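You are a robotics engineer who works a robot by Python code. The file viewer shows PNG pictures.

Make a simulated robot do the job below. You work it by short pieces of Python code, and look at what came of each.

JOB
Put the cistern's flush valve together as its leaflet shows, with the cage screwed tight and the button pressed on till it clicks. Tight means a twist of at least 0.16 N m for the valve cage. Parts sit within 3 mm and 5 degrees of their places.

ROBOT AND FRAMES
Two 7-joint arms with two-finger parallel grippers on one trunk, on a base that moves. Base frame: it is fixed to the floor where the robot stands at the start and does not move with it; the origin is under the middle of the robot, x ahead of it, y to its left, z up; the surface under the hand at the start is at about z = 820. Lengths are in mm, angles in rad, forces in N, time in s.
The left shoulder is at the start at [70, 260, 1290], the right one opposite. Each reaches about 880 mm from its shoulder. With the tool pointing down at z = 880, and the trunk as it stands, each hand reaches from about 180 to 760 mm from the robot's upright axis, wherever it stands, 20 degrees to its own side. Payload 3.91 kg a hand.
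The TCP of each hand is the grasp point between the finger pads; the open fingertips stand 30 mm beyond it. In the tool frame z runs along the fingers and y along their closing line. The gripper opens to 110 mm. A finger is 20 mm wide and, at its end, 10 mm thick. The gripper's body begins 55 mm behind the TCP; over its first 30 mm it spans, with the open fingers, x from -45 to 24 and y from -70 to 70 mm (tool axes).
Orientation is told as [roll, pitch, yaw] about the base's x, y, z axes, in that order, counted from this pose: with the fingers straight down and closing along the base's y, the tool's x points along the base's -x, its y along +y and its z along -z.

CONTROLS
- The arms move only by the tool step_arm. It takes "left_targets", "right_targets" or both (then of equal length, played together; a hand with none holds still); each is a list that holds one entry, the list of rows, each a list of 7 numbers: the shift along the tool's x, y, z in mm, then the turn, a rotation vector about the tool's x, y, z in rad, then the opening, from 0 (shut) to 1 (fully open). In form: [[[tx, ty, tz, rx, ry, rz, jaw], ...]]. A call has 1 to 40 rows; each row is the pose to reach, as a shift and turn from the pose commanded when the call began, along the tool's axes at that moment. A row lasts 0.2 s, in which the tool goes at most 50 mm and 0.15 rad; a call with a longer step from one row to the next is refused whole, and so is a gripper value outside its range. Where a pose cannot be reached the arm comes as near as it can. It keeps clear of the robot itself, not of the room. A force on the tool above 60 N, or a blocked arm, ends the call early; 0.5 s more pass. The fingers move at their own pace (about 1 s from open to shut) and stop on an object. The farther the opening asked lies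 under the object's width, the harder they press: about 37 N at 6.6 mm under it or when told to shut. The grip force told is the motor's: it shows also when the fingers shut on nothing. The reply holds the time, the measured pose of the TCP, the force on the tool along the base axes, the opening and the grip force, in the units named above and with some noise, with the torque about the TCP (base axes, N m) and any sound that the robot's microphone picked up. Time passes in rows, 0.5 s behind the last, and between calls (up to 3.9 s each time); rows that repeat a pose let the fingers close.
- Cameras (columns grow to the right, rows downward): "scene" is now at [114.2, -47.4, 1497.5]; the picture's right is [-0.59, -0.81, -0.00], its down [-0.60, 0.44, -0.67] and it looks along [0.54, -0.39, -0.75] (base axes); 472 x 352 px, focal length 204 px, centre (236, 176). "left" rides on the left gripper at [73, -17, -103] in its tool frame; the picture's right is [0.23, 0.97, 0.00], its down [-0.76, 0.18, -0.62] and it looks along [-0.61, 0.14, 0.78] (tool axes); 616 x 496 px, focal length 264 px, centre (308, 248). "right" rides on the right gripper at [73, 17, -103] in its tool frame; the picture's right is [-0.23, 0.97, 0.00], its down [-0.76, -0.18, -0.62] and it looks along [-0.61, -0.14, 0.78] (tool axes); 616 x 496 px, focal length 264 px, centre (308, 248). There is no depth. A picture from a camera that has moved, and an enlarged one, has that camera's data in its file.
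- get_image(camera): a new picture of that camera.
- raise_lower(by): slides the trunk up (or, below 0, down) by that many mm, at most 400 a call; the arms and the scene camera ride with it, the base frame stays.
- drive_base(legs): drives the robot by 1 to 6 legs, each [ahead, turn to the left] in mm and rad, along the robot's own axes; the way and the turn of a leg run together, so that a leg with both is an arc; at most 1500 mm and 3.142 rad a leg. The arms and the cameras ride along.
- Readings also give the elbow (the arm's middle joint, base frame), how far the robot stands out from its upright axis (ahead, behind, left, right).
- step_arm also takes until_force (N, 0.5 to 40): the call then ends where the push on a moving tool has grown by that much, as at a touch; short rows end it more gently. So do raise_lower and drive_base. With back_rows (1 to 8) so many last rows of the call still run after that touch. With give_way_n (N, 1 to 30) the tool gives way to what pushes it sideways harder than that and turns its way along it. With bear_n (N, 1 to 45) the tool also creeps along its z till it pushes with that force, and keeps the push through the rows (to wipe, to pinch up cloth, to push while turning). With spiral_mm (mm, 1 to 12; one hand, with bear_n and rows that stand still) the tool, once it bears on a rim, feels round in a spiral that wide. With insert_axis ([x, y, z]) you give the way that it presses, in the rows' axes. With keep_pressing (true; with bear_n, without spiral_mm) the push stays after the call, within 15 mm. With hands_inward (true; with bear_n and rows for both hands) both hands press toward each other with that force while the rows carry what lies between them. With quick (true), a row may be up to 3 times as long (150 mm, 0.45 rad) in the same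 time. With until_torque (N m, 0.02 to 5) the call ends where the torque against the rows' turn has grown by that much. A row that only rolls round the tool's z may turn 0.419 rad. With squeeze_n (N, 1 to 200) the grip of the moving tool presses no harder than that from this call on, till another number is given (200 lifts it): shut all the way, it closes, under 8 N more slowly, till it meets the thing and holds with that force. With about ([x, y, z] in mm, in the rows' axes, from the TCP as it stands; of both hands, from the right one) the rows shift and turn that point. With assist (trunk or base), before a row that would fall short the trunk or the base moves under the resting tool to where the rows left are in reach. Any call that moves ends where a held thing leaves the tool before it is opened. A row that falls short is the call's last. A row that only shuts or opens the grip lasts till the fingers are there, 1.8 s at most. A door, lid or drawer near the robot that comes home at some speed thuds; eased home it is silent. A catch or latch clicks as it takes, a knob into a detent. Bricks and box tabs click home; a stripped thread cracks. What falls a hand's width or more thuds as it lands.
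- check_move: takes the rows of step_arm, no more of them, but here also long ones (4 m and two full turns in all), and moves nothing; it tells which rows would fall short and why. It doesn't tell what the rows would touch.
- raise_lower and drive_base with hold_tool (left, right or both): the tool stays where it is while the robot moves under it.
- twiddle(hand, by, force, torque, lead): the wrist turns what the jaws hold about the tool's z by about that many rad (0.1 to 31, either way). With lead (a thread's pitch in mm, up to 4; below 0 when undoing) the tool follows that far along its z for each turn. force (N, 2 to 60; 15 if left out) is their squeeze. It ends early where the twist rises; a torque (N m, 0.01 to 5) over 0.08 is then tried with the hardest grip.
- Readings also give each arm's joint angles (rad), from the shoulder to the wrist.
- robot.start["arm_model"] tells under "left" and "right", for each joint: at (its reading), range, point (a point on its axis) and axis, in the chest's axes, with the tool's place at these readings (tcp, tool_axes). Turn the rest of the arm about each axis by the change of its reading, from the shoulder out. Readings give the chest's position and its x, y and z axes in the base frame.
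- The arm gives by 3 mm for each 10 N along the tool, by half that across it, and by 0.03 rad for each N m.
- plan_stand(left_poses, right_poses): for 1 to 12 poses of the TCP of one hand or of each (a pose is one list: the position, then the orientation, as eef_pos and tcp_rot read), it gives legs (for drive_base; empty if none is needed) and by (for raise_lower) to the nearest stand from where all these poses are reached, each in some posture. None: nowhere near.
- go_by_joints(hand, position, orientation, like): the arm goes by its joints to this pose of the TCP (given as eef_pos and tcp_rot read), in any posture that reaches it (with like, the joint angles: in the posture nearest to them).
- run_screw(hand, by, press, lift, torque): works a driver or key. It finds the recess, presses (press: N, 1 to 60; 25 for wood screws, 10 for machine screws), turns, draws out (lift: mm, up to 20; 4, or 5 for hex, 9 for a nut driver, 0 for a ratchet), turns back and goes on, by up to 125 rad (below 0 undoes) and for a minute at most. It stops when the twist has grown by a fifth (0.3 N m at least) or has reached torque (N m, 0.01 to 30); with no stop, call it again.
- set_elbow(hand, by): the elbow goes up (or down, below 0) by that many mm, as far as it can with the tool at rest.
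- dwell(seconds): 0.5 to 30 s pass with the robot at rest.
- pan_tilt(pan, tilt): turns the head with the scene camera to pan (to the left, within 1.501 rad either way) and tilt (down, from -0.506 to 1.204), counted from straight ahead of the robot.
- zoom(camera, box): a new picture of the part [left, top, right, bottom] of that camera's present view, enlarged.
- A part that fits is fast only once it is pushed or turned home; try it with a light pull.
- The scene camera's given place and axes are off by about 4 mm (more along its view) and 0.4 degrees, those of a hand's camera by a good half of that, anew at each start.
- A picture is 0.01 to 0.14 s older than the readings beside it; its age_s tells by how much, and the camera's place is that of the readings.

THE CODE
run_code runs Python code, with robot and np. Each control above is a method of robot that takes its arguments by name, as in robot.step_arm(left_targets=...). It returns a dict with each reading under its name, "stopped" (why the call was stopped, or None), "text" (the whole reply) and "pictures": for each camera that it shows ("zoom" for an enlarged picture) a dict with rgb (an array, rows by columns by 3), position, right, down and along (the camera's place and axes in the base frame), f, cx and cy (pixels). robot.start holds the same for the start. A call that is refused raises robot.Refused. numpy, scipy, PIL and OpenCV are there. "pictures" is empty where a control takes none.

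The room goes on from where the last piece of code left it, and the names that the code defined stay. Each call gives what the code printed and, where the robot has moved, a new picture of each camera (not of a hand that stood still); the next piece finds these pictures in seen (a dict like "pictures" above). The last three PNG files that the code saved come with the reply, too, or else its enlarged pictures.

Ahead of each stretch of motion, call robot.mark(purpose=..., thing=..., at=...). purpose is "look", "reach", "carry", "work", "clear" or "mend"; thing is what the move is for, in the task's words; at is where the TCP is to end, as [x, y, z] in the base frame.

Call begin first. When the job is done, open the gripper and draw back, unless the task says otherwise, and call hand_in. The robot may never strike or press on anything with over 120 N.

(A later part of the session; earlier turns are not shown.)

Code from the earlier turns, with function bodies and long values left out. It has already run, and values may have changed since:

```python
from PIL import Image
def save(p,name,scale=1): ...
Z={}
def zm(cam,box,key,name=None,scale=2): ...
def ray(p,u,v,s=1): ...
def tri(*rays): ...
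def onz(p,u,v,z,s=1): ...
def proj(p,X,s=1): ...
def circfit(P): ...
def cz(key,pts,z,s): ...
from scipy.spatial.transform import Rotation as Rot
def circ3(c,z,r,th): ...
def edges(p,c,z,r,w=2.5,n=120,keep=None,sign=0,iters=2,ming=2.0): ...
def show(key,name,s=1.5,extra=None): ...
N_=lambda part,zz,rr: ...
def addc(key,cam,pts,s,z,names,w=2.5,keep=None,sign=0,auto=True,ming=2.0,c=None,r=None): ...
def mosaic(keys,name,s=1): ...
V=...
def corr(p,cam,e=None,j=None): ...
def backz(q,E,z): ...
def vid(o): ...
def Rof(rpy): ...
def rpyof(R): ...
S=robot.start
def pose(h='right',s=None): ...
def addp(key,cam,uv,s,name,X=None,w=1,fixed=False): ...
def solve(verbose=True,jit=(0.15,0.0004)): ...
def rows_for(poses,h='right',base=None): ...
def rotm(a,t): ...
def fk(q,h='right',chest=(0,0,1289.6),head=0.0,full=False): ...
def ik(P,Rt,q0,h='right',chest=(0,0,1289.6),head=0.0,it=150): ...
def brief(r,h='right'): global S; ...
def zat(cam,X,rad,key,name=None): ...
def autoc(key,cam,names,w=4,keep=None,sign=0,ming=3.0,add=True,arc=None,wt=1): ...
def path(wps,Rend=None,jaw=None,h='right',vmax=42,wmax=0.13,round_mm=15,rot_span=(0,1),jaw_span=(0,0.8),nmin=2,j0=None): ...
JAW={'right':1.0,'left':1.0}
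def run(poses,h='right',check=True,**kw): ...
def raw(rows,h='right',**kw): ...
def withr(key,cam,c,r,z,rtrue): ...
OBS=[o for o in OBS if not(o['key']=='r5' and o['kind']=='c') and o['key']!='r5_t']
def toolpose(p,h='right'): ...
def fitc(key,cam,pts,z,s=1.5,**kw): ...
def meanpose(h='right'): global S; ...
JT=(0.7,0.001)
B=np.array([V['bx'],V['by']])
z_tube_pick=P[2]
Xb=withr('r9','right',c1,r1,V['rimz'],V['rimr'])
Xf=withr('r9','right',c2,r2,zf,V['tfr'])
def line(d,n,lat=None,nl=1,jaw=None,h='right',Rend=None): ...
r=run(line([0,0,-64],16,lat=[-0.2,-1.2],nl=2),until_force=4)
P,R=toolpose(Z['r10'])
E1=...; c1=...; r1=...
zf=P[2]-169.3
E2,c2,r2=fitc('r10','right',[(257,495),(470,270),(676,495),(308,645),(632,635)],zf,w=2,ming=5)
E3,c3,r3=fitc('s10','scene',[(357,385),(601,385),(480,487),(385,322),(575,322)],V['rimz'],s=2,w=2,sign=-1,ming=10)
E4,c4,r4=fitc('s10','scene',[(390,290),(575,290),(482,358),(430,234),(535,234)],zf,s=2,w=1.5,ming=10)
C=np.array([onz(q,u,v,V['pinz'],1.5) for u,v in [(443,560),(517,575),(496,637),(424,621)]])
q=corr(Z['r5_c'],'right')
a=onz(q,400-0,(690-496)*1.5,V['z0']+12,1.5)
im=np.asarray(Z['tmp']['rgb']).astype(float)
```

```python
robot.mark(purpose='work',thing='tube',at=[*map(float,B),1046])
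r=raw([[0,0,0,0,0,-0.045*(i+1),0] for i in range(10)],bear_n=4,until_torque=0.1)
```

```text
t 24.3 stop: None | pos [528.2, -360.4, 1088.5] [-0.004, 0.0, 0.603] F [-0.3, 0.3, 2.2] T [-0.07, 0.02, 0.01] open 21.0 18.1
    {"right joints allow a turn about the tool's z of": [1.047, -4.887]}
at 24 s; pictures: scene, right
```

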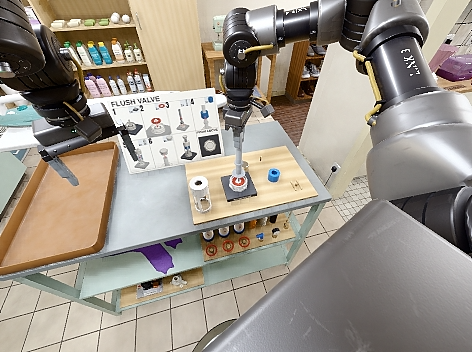

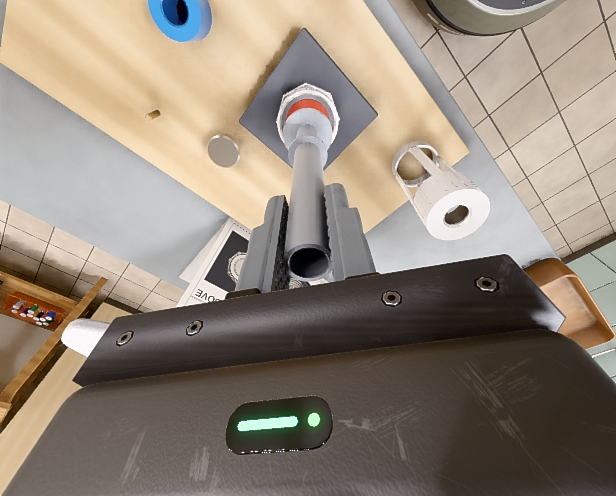

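```python
def footcheck(key):
    p=zat('right',[*B,885],45,key,'a.png'); P,R=toolpose(p); q=corr(p,'right')
    Xf=P+R@np.array([0,-0.3,169.3]); uf=proj(q,Xf)[0]; 
    E2,c2,r2,sd2=edges(q,Xf[:2],Xf[2],24.55,w=5,ming=8,keep=lambda u:u[1]<uf[1]+60,iters=1); E2,c2,r2,sd2=edges(q,c2,Xf[2],r2,w=2,ming=6,keep=lambda u:u[1]<uf[1]+60)
    kp=lambda u:np.linalg.norm(backz(q,np.array([u]),Xf[2])[0,:2]-c2)>26
    E1,c1,r1,sd1=edges(q,B,V['rimz'],V['rimr'],w=5,ming=8,sign=-1,keep=kp,iters=1); E1,c1,r1,sd1=edges(q,c1,V['rimz'],r1,w=2,ming=8,sign=-1,keep=kp)
    print('foot',c2,r2,sd2,round(Xf[2],1),'rim',c1,r1,sd1,'rim-foot',c1-c2); show(key,'a.png',extra=np.r_[E1,E2]); return c1-c2
footcheck('r11')
r=raw([[0,0,0,0,0,-0.04*(i+1),0] for i in range(15)],bear_n=5,until_torque=0.08)
footcheck('r12')
```

```text
foot [ 527.57 -360.08] 24.53 0.07 919.7 rim [ 527.48 -360.08] 33.4 0.05 rim-foot [-0.08 -0.01]
t 27.8 stop: None | pos [526.6, -361.1, 1084.2] [0.0, 0.0, 1.198] F [-0.8, 0.7, -1.3] T [0.04, 0.02, 0.0] open 21.0 18.0
    {"right joints allow a turn about the tool's z of": [1.745, -4.363]}
foot [ 527.64 -360.61] 24.51 0.06 915.9 rim [ 527.68 -360.45] 33.48 0.05 rim-foot [0.04 0.16]
at 28 s; pictures: scene, right, a.png
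```

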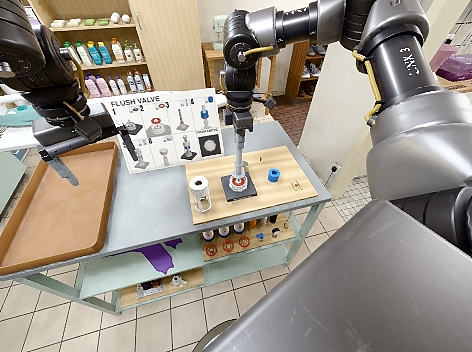

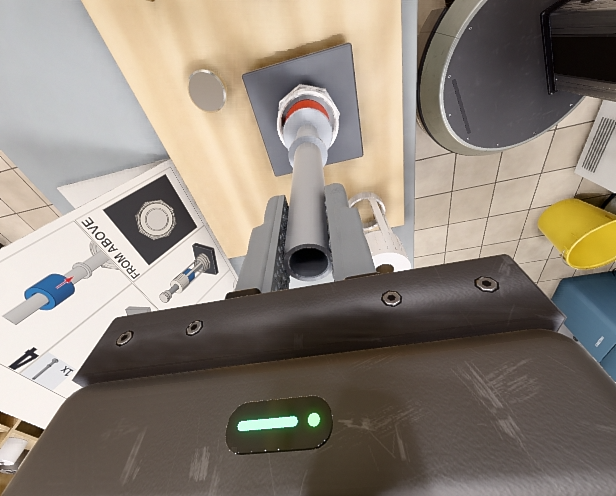

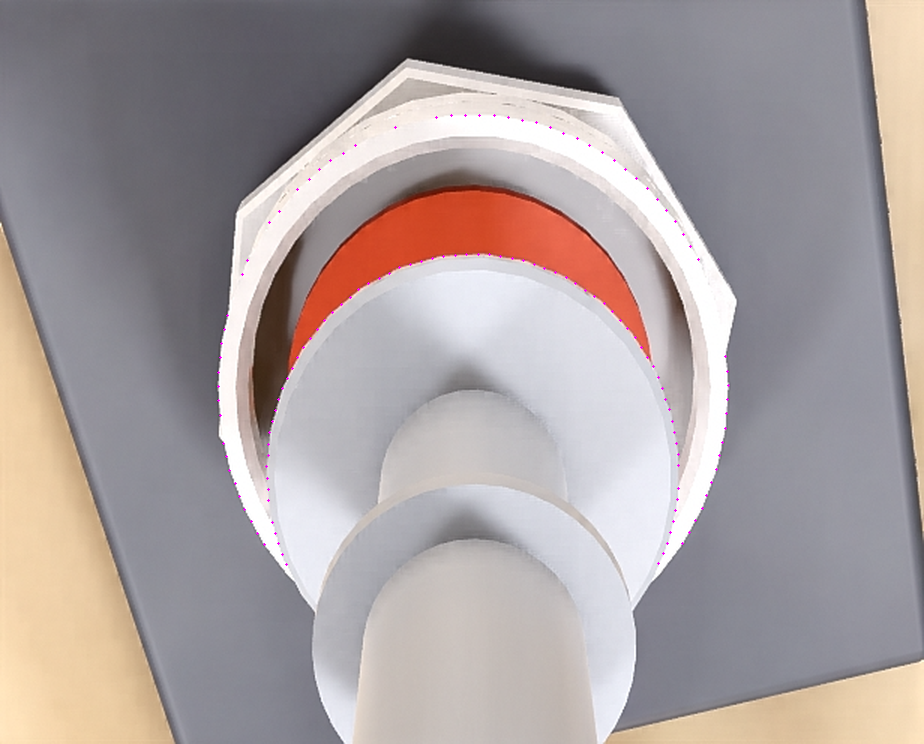

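```python
robot.mark(purpose='carry',thing='tube',at=[*map(float,B),1046])
r=run(line([0,0,-43],12),until_force=6)
footcheck('r13'); zat('scene',[*B,885],70,'s13','b.png')
```

```text
t 30.6 stop: None | pos [528.3, -361.0, 1044.9] [0.0, 0.002, 1.198] F [-0.5, -1.3, 5.5] T [0.02, 0.06, 0.02] open 21.0 18.0
    {"right joints allow a turn about the tool's z of": [1.745, -4.363]}
foot [ 526.88 -360.93] 24.55 0.08 876.9 rim [ 526.75 -361.06] 33.48 0.05 rim-foot [-0.13 -0.14]
at 31 s; pictures: scene, right, a.png, b.png
```

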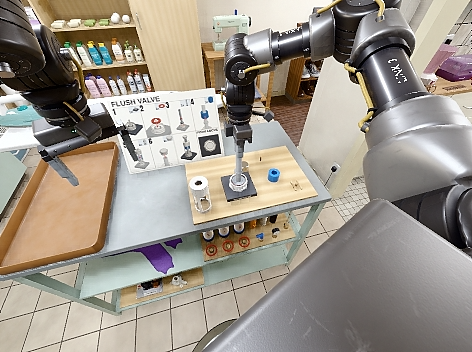

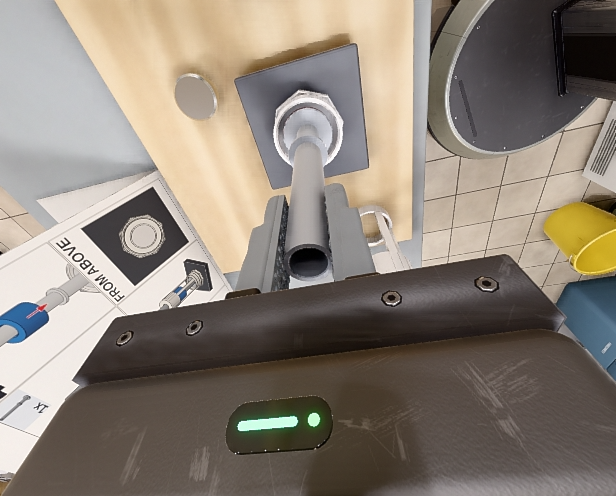

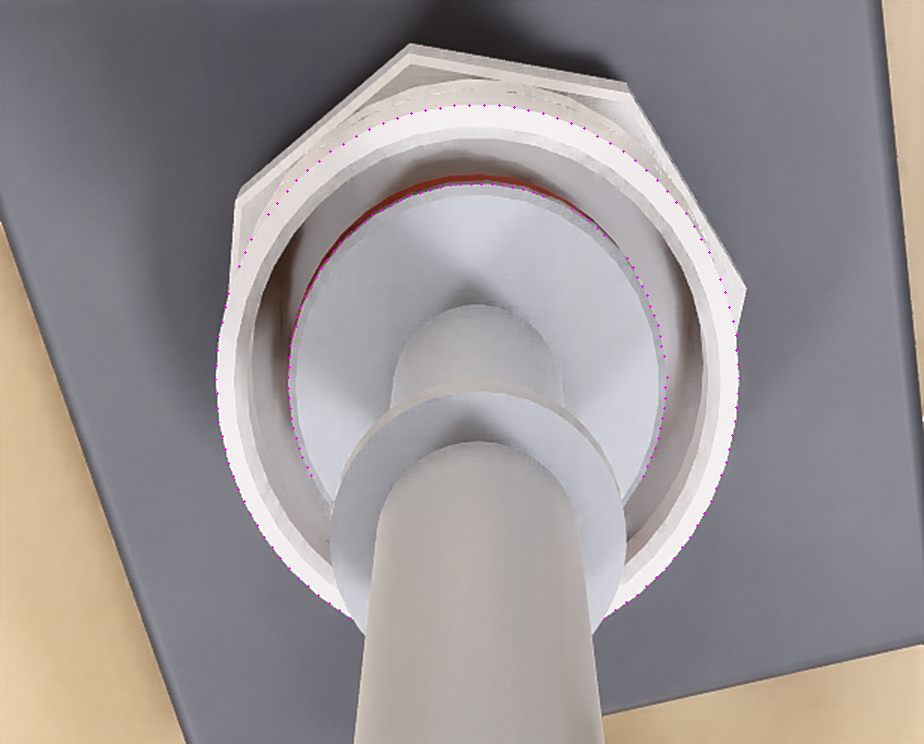

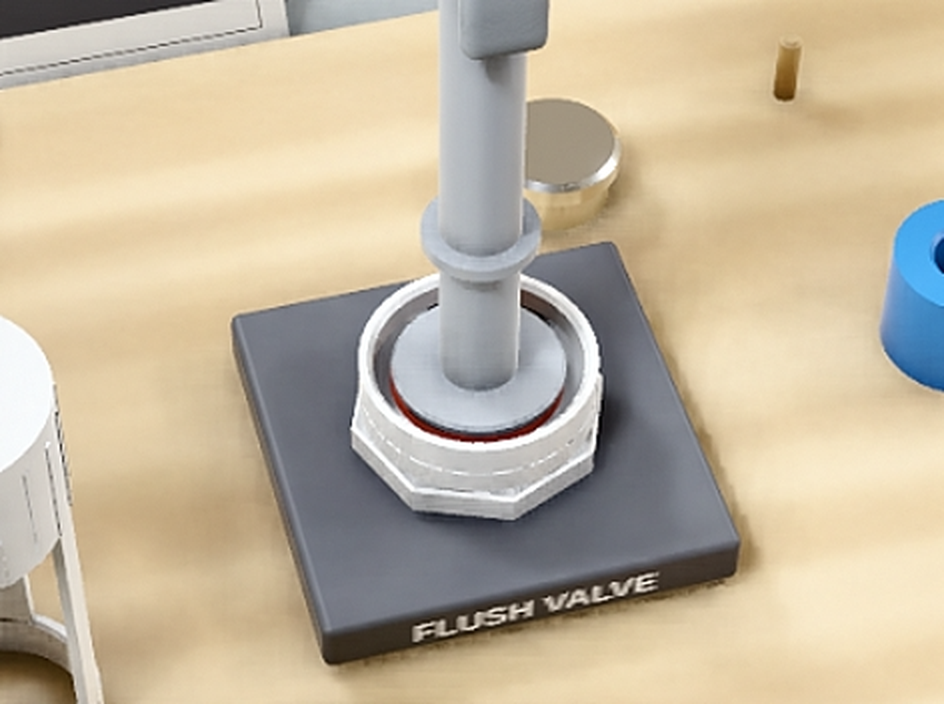

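```python
solve(verbose=False,jit=JT); B=np.array([V['bx'],V['by']]); F=np.array([V['fx'],V['fy']]); print(B,F,V['fz'],V['rimz'])
meanpose(); P,R=pose(); S['right_eef_pos']=P-[0,0,2.5]   # the command lies a little under the pressed pose
robot.mark(purpose='clear',thing='tube',at=[*map(float,B),1047])
r=raw([[0,0,-1.5,0,0,0,45/110]])
meanpose(); P,R=pose(); R2=Rof([0,0,1.2])
robot.mark(purpose='reach',thing='float',at=[*map(float,F),889])
r=run(path([P+R@np.array([70,0,-2]),[*F,1010],[*F,889.5]],R2,66/110,vmax=40,round_mm=15,jaw_span=(0,0.2)))
zat('right',[*F,V['fz']],45,'r14'); c,rr=autoc('r14','right',N_('f','fz','fr'),w=10,add=False); show('r14','a.png')
P,R=toolpose(Z['r14']); print(R.T@(withr('r14','right',c,rr,V['fz'],V['fr'])-P))
zat('scene',[*B,980],110,'s14','b.png')
```

```text
[ 528.13 -361.21] [ 483.53 -509.86] 867.0872470549168 881.1335674794516
t 31.5 stop: None | pos [528.4, -361.7, 1044.7] [-0.002, -0.001, 1.207] F [0.7, 0.1, 1.0] T [-0.03, 0.0, 0.01] open 45.2 0.0
    {"right joints allow a turn about the tool's z of": [1.745, -4.363]}
t 34.0 stop: None | pos [481.2, -509.6, 887.2] [0.001, 0.0, 1.2] F [-0.2, -0.2, 0.1] T [0.0, 0.0, -0.01] open 65.9 0.1
    {"right joints allow a turn about the tool's z of": [2.269, -4.014]}
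r14 fz 5 c [ 483.02 -508.35] r 22.88 sd 0.08 model [ 483.53 -509.86  867.09   23.43]
[-1.9  -1.71 22.77]
at 34 s; pictures: scene, right, a.png, b.png
```

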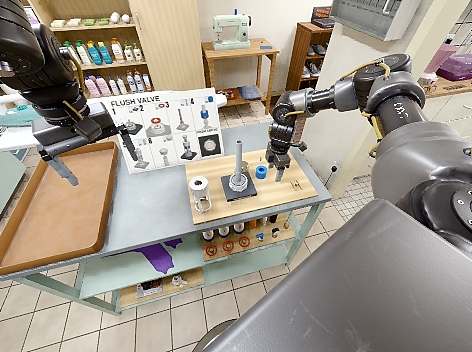

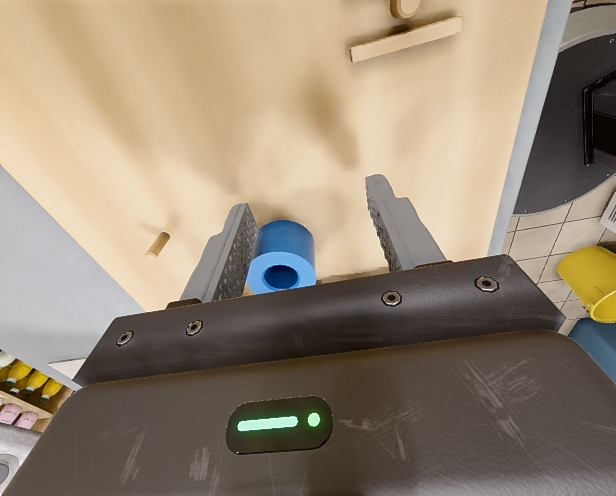

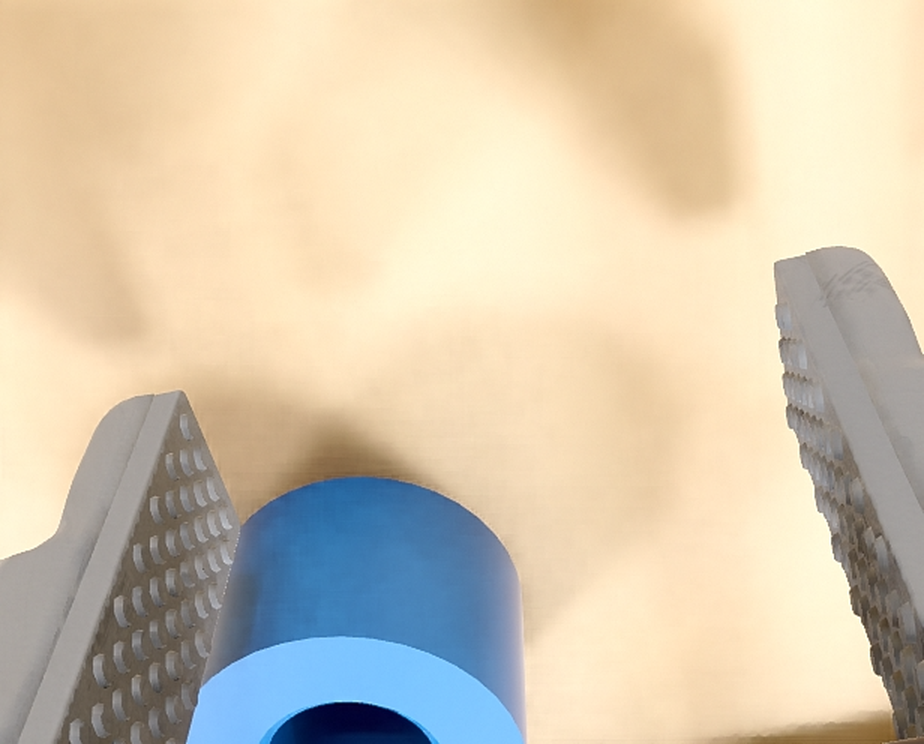

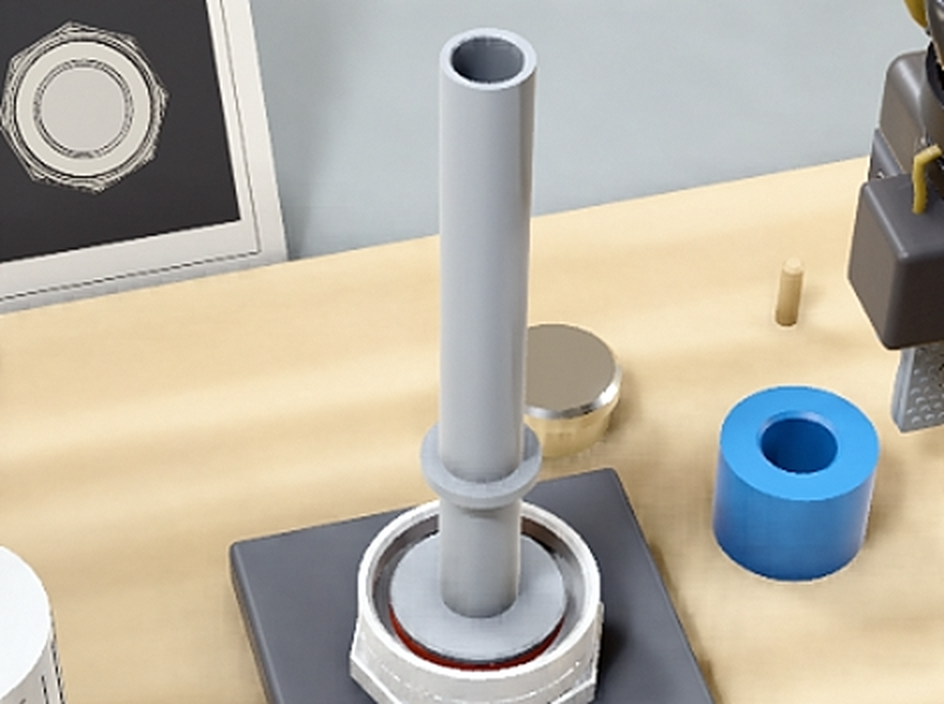

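```python
print(r['text'])
q=corr(Z['s14'],'scene')
E,c,rr=fitc('s14','scene',[(719,440),(797,385),(879,445),(802,500)],V['fz'],s=2,w=2,ming=5)
E,cu,rr=fitc('s14','scene',[(555,324),(615,368),(565,410),(600,337),(603,396)],V['uz'],s=2,w=1.5,ming=10); print(V['ux'],V['uy'])
zat('right',[*c,V['fz']-10],40,'r15','a.png')
zat('scene',[530,-440,850],100,'s15','b.png')
E3,c3,r3=fitc('s14','scene',[(358,590),(601,590),(480,689),(400,519),(560,519)],V['rimz'],s=2,w=2,sign=-1,ming=10)
```

```text
t: 34.0
left_eef_pos: [530.3, -6.0, 1185.7]
left_tcp_rot: [0.0, 0.001, -0.001]
left_wrist_force: [1.5, -0.2, 0.8]
left_wrist_torque: [0.05, 0.03, 0.03]
left_opening: 110.0
left_grasp_force: 0.0
left_joint angles: [2.365, -0.18, -2.374, 1.499, -0.63, 0.836, -2.946]
left_elbow: [343.4, 169.9, 1531.0]
right_eef_pos: [481.2, -509.6, 887.2]
right_tcp_rot: [0.001, 0.0, 1.2]
right_wrist_force: [-0.2, -0.2, 0.1]
right_wrist_torque: [0.0, 0.0, -0.01]
right_opening: 65.9
right_grasp_force: 0.1
right_joint angles: [1.609, 1.023, -2.154, 1.52, -1.021, 0.045, 0.878]
right_elbow: [289.4, -569.7, 1276.4]
right joints allow a turn about the tool's z of: [2.269, -4.014]
trunk travel left (down, up): [-795.0, 145.0]
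robot x, y, heading: [-1.8, -0.3, 0.004]
stands out: [580.0, 284.0, 326.0, 646.0]
chest position: [-0.9, 0.7, 1283.1]
chest axes: [[1.0, -0.0001, -0.0002], [0.0001, 1.0, 0.0003], [0.0002, -0.0003, 1.0]]
head pan, tilt: [-0.634, 0.843]
 hand [ 526.38 -478.29] 23.54 0.07 auto 114 [ 525.98 -478.19] 23.39 0.09
 hand [ 604.52 -448.1 ] 18.98 0.3 auto 72 [ 604.67 -447.96] 18.89 0.13
604.848359635135 -447.8978912429921
 hand [ 526.11 -360.23] 34.25 0.61 auto 101 [ 527.89 -361.18] 33.52 0.09
at 34 s; pictures: a.png, b.png
```

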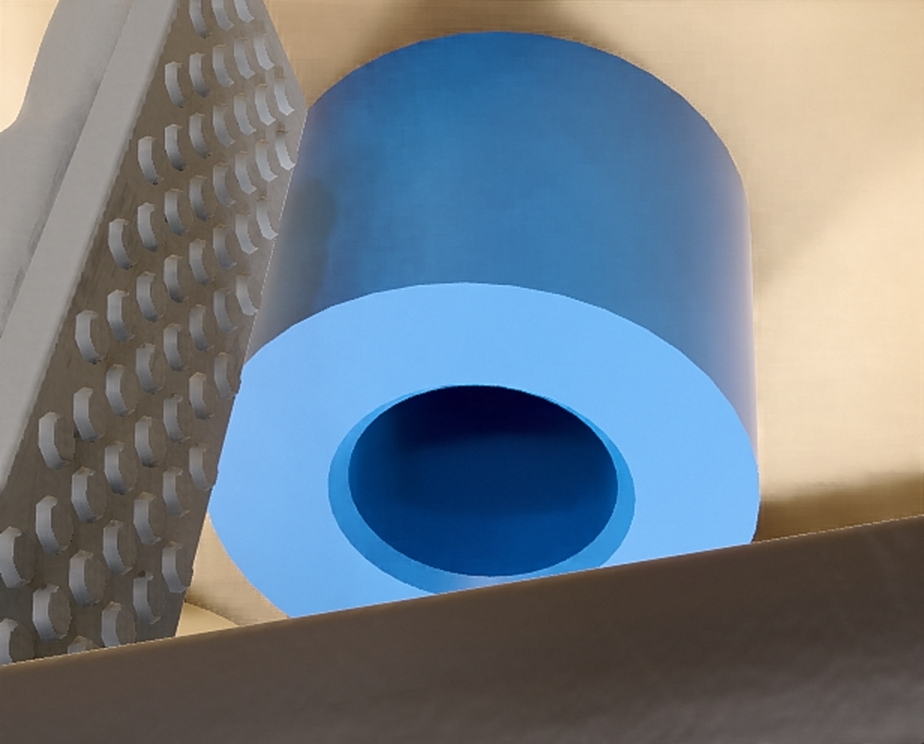

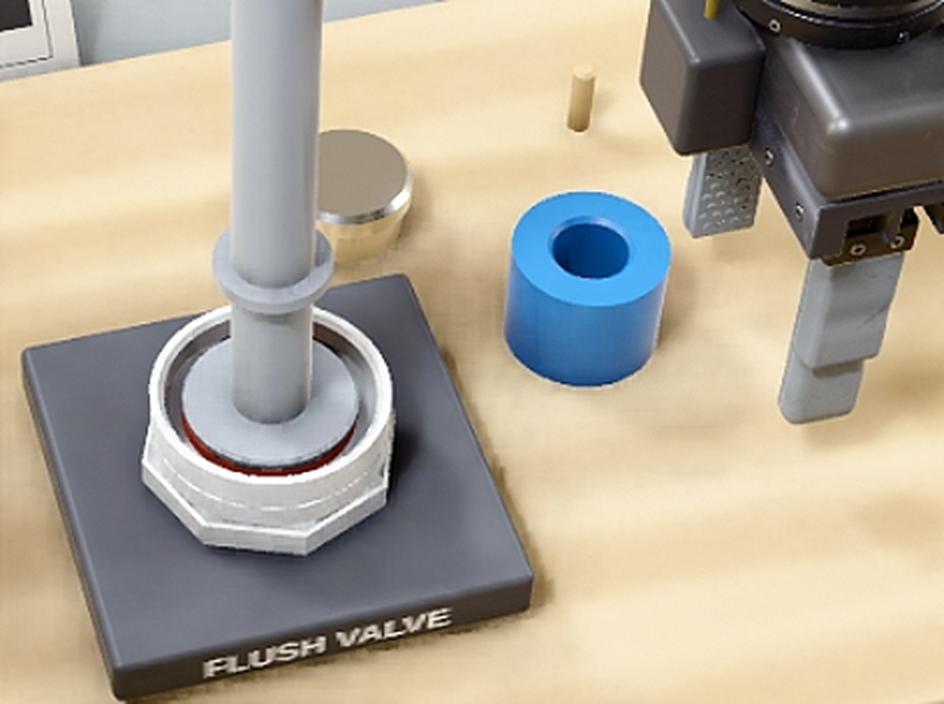

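```python
E,c,rr=fitc('r15','right',[(246,358),(470,282),(680,346),(759,490),(288,617),(215,535)],V['fz'],w=2,ming=5)
P,R=toolpose(Z['r15']); ft=R.T@(withr('r15','right',c,rr,V['fz'],V['fr'])-P); print(ft, R.T@(np.array([*c,V['fz']])-P))
p=zm('scene',[220,90,350,200],'tmp'); q=corr(p,'scene'); th=np.linspace(0,6.28,90)
ex=np.concatenate([proj(q,circ3(P[:2],P[2]+dz,100,th)) for dz in (85,130,180)])
show('tmp','a.png',2,ex)
```

```text
hand [ 524.1  -477.98] 23.32 0.13 auto 64 [ 524.11 -477.84] 23.18 0.03
[-44.76 -28.94  21.16] [-43.48 -28.44  19.82]
at 34 s; pictures: a.png
```

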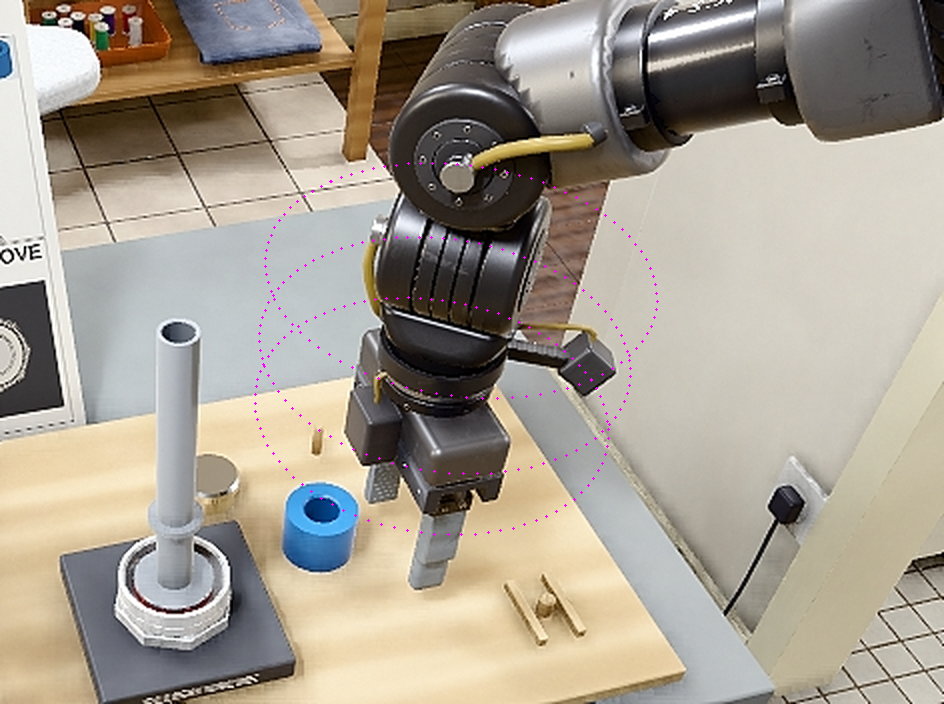

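```python
meanpose(); P,R=pose(); tgt=P+R@np.array([-44.5,-28.7,-1.3])
robot.mark(purpose='reach',thing='float',at=[*map(float,tgt)])
r=run(path([P+R@np.array([-8,-28.7,-1.3]),tgt],R,72/110,vmax=16,round_mm=6,jaw_span=(0,0.05)))
def floatin(key):
    P,R=pose(); zat('right',P+R@np.array([0,0,22]),45,key); P,R=toolpose(Z[key]); X=P+R@np.array([0,0,22.3]); V.update(hx=X[0],hy=X[1],hz=X[2])
    c,rr=autoc(key,'right',('hx','hy','hz','fr'),w=12,add=False); X=withr(key,'right',c,rr,V['hz'],V['fr']); show(key,'a.png',extra=proj(corr(Z[key],'right'),circ3(X[:2],X[2],V['fr'],np.linspace(0,6.28,60))))
    print('float in tool',R.T@(X-P)); return R.T@(X-P)
ft=floatin('r16')
```

```text
t 35.7 stop: None | pos [525.7, -478.7, 889.9] [0.001, 0.0, 1.2] F [-0.1, 0.7, -0.3] T [0.01, 0.01, -0.01] open 71.8 0.1
    {"right joints allow a turn about the tool's z of": [2.269, -4.014]}
r16 hz 120 c [ 524.4  -477.69] r 23.33 sd 0.04 model [ 524.15 -477.45  868.4    23.43]
float in tool [-0.19 -0.4  22.85]
at 36 s; pictures: scene, right, a.png
```

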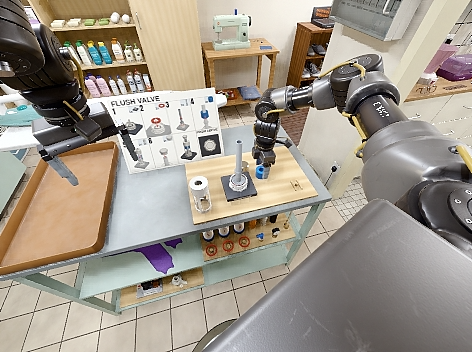

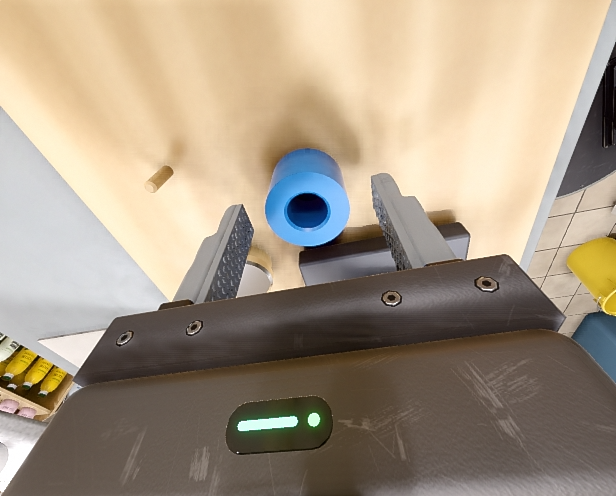

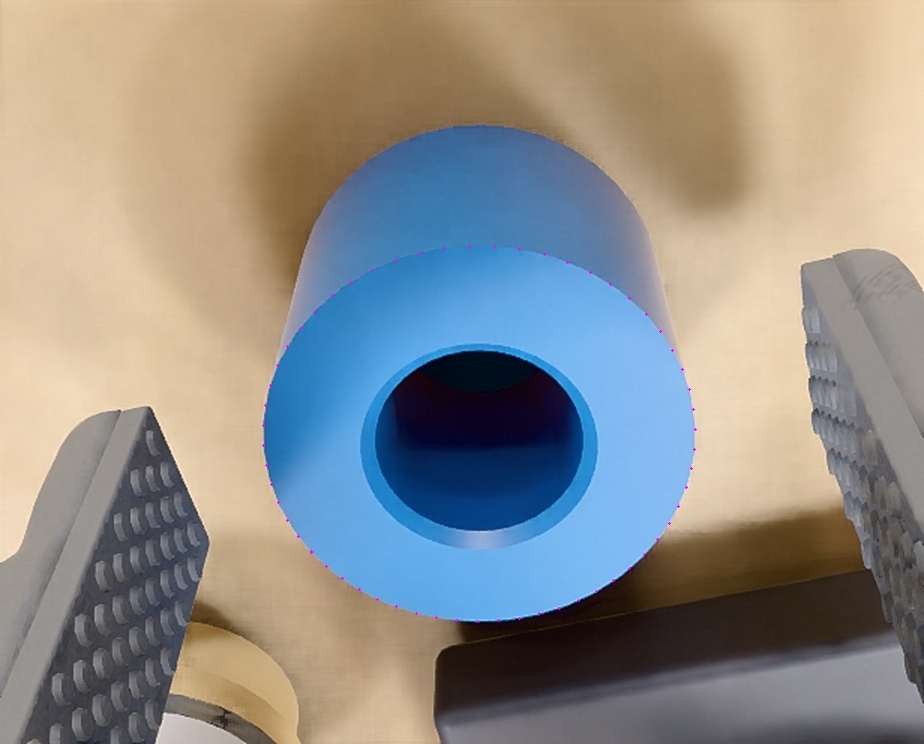

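```python
ZT=V['seatz']+4+(V['tz']-V['z0']); print('tube top z',ZT)
E,c,rr=fitc('s14','scene',[(451,60),(488,35),(524,60),(488,83)],ZT,s=2,w=1.5,sign=1,ming=10)
r=raw([[0,0,0,0,0,0,0]],squeeze_n=15)
assert 43<r['right_opening']<48
meanpose(); P,R=pose(); z_f_pick=P[2]; zup=P[2]+(ZT-V['z0'])+14
robot.mark(purpose='carry',thing='float',at=[*map(float,B),1013])
r=run(path([[P[0],P[1],1000],[P[0],P[1]+45,zup+3],[*B,zup]],R,0,vmax=38,round_mm=15))
ft=floatin('r17')
zat('right',[*B,1045],58,'r18','b.png'); zat('scene',[*B,1065],50,'s18','c.png')
```

```text
tube top z 1064.8015914663665
 hand [ 528.3  -361.53] 8.47 0.13 auto 118 [ 527.89 -361.29] 8.39 0.09
t 37.7 stop: None | pos [525.4, -478.8, 889.8] [0.001, 0.0, 1.2] F [-0.7, -0.3, 0.4] T [-0.02, 0.02, -0.01] open 46.1 13.2
    {'left_mean force': [0.07, 0.02, 0.1], 'right_mean force': [0.15, -0.22, 0.18], "right joints allow a turn about the tool's z of": [2.269, -4.014]}
t 40.4 stop: None | pos [529.0, -361.2, 1136.5] [0.002, 0.0, 1.2] F [0.7, 0.3, 0.4] T [0.02, 0.01, 0.0] open 46.1 13.0
    {"right joints allow a turn about the tool's z of": [1.745, -4.363]}
r17 hz 111 c [ 528.09 -360.04] r 23.31 sd 0.04 model [ 528.15 -360.45 1115.6    23.43]
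float in tool [-0.74  0.11 22.96]
at 40 s; pictures: scene, right, a.png, b.png, c.png
```

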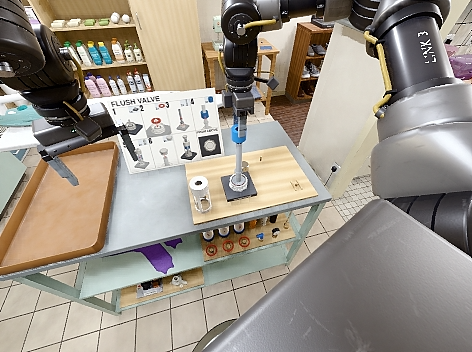

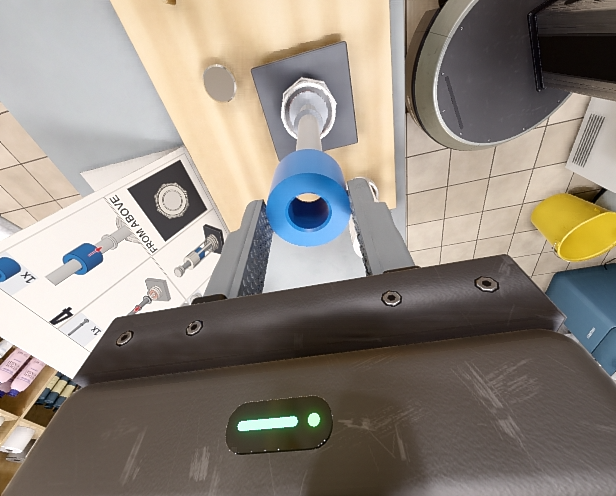

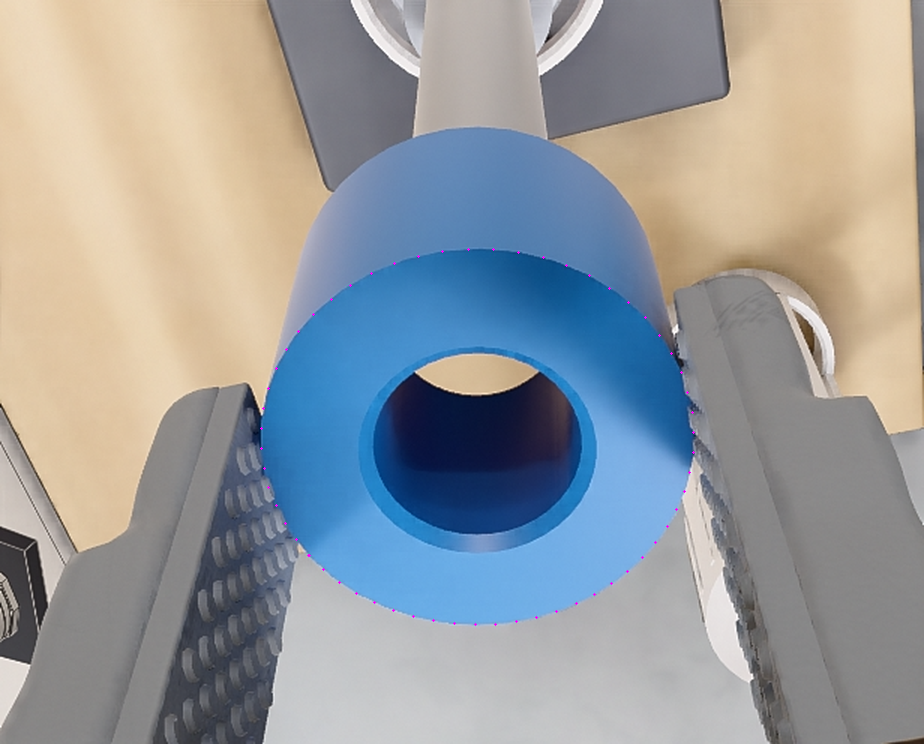

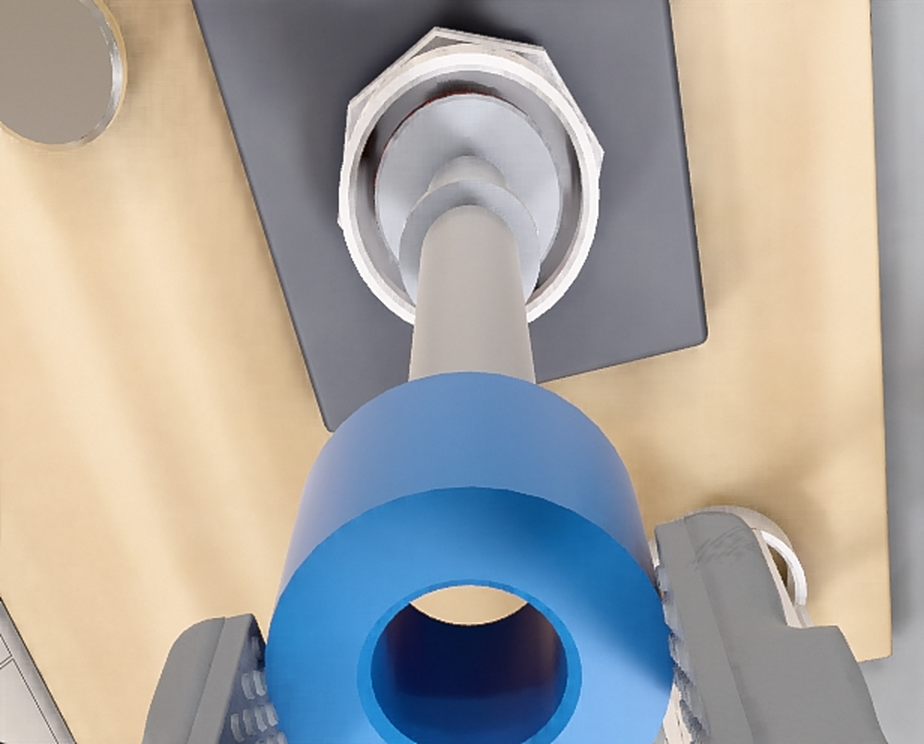

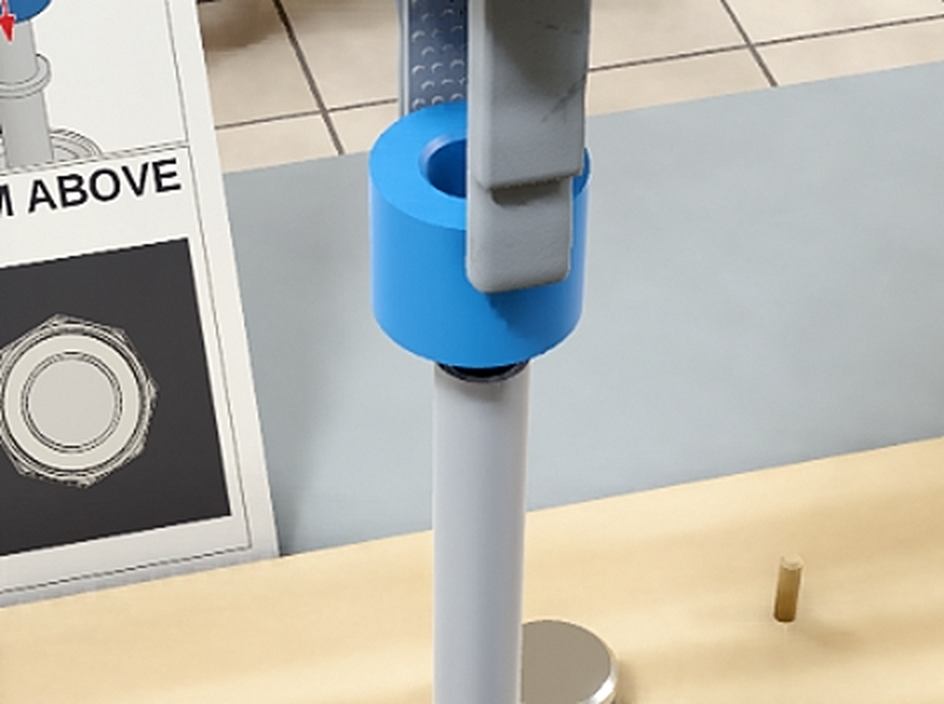

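```python
def az(key,cam,l,rr,s):
    q=corr(Z[key],cam); a=[np.arctan2(*ray(q,u,v,s)[1][1::-1]) for u,v in (l,rr)]
    return (a[0]+a[1])/2, abs(a[0]-a[1])/2, q['position']
def align(views):
    A=[];b=[]
    for key,cam,s,held,targ in views:
        a1,w1,o=az(key,cam,*held,s); a2,w2,o=az(key,cam,*targ,s); D=np.linalg.norm(B-o[:2])
        A.append([-np.sin(a1),np.cos(a1)]); b.append((a2-a1)*D); print(key,'off',round(b[-1],2),'radii',round(D*np.sin(w1),2),round(D*np.sin(w2),2))
    return np.linalg.lstsq(np.array(A),np.array(b),rcond=None)[0]
d=align([('r17','right',1.5,((291,290),(658,285)),((414,130),(547,130))),('s18','scene',2,((372,290),(583,290)),((434,385),(529,385)))]); print(d)
assert np.linalg.norm(d)<3
r=run(line([0,0,-40],10,lat=d,nl=2),until_force=4)
if r['stopped'] is None:
    meanpose(); P,R=pose(); dz=(ZT+4-55)-P[2]; print(dz)
    r=run(path([P+[0,0,dz]],R,0,vmax=12))
zat('right',[*B,1000],60,'r19','a.png'); zat('scene',[*B,985],110,'s19','b.png')
```

```text
r17 off 1.15 radii 22.99 11.04
s18 off -1.25 radii 23.25 10.8
[-1.62 -0.34]
t 42.8 stop: None | pos [528.5, -362.7, 1096.9] [0.002, 0.0, 1.2] F [0.3, 0.6, 0.0] T [-0.03, 0.0, -0.02] open 46.1 13.5
    {"right joints allow a turn about the tool's z of": [1.745, -4.363]}
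-84.00154055015037
t 45.1 stop: None | pos [529.4, -362.4, 1012.3] [0.002, -0.001, 1.199] F [-0.5, 0.3, 0.1] T [0.04, 0.03, 0.01] open 46.1 13.7
    {"right joints allow a turn about the tool's z of": [1.745, -4.363]}
at 45 s; pictures: scene, right, a.png, b.png
```

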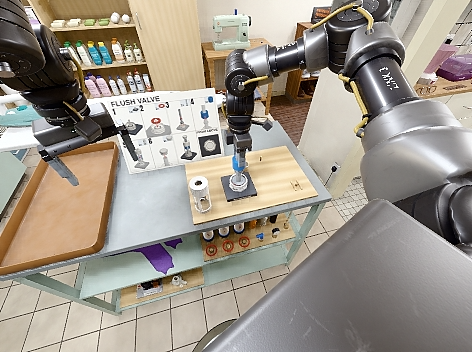

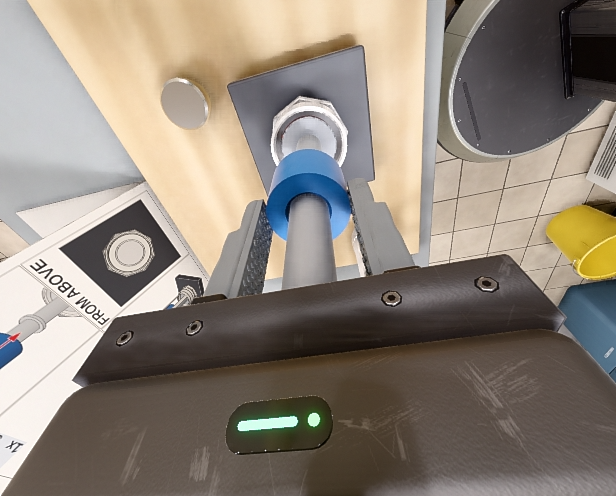

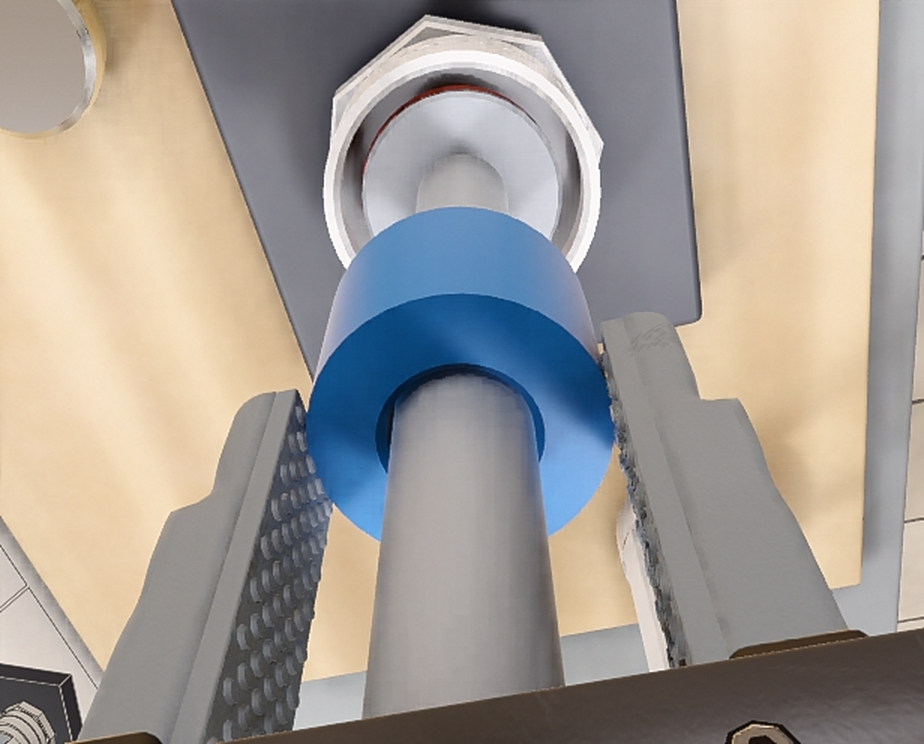

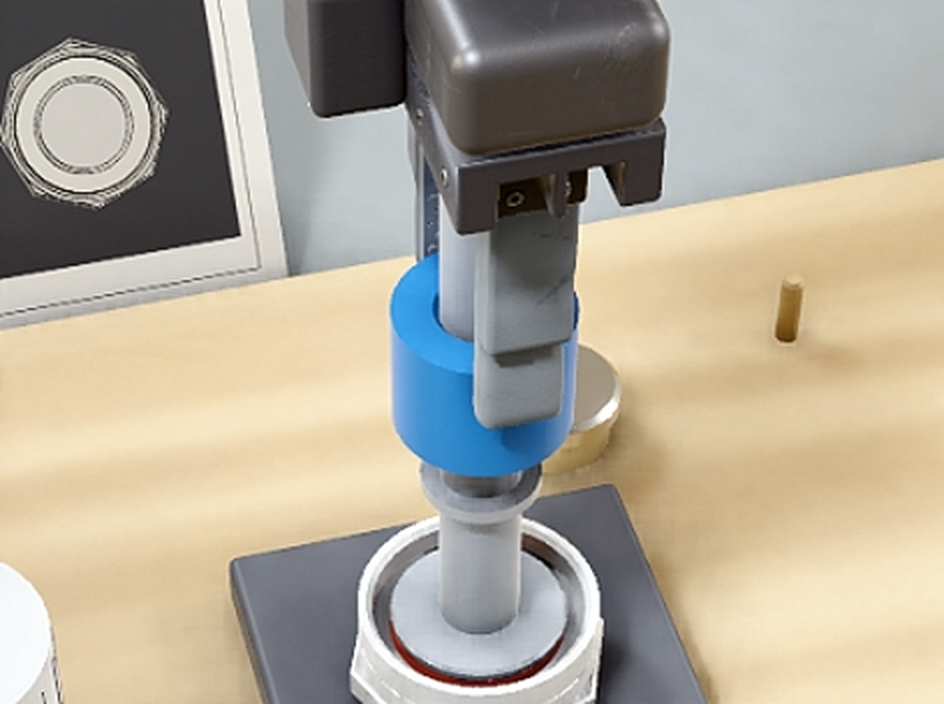

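```python
robot.mark(purpose='clear',thing='float',at=[*map(float,B),1013])
r=raw([[0,0,0,0,0,0,80/110]])
zat('scene',[*B,950],70,'s20','b.png')
meanpose(); P,R=pose(); C=np.array([V['cx'],V['cy']])
robot.mark(purpose='reach',thing='valve cage',at=[*map(float,C),978])
r=run(path([P+[2,6,30],P+[12,60,36],[*C,1040],[*C,1018]],R2,80/110,vmax=30,round_mm=10))
zat('right',[*C,V['cz']],48,'r20'); c,rr=autoc('r20','right',N_('c','cz','cr'),w=12,add=False,sign=-1); show('r20','a.png')
P,R=toolpose(Z['r20']); print(R.T@(withr('r20','right',c,rr,V['cz'],V['cr'])-P))
zat('scene',[*B,980],110,'s21','c.png')
```

```text
t 45.9 stop: None | pos [526.6, -361.3, 1013.0] [0.001, -0.001, 1.199] F [0.6, -1.2, -0.3] T [0.01, -0.02, 0.03] open 80.1 0.1
    {'left_mean force': [0.0, -0.21, 0.06], 'right_mean force': [-0.19, 0.0, -0.18], "right joints allow a turn about the tool's z of": [1.745, -4.363]}
t 48.2 stop: None | pos [533.3, -201.9, 1017.0] [0.003, 0.001, 1.197] F [-0.3, -0.3, -0.3] T [0.0, 0.0, -0.03] open 80.1 0.0
    {"right joints allow a turn about the tool's z of": [1.396, -4.712]}
r20 cz 82 c [ 530.76 -201.79] r 29.1 sd 0.04 model [ 531.62 -202.58  972.01   29.19]
[ 0.62  1.04 46.26]
at 48 s; pictures: scene, right, b.png, a.png, c.png
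```

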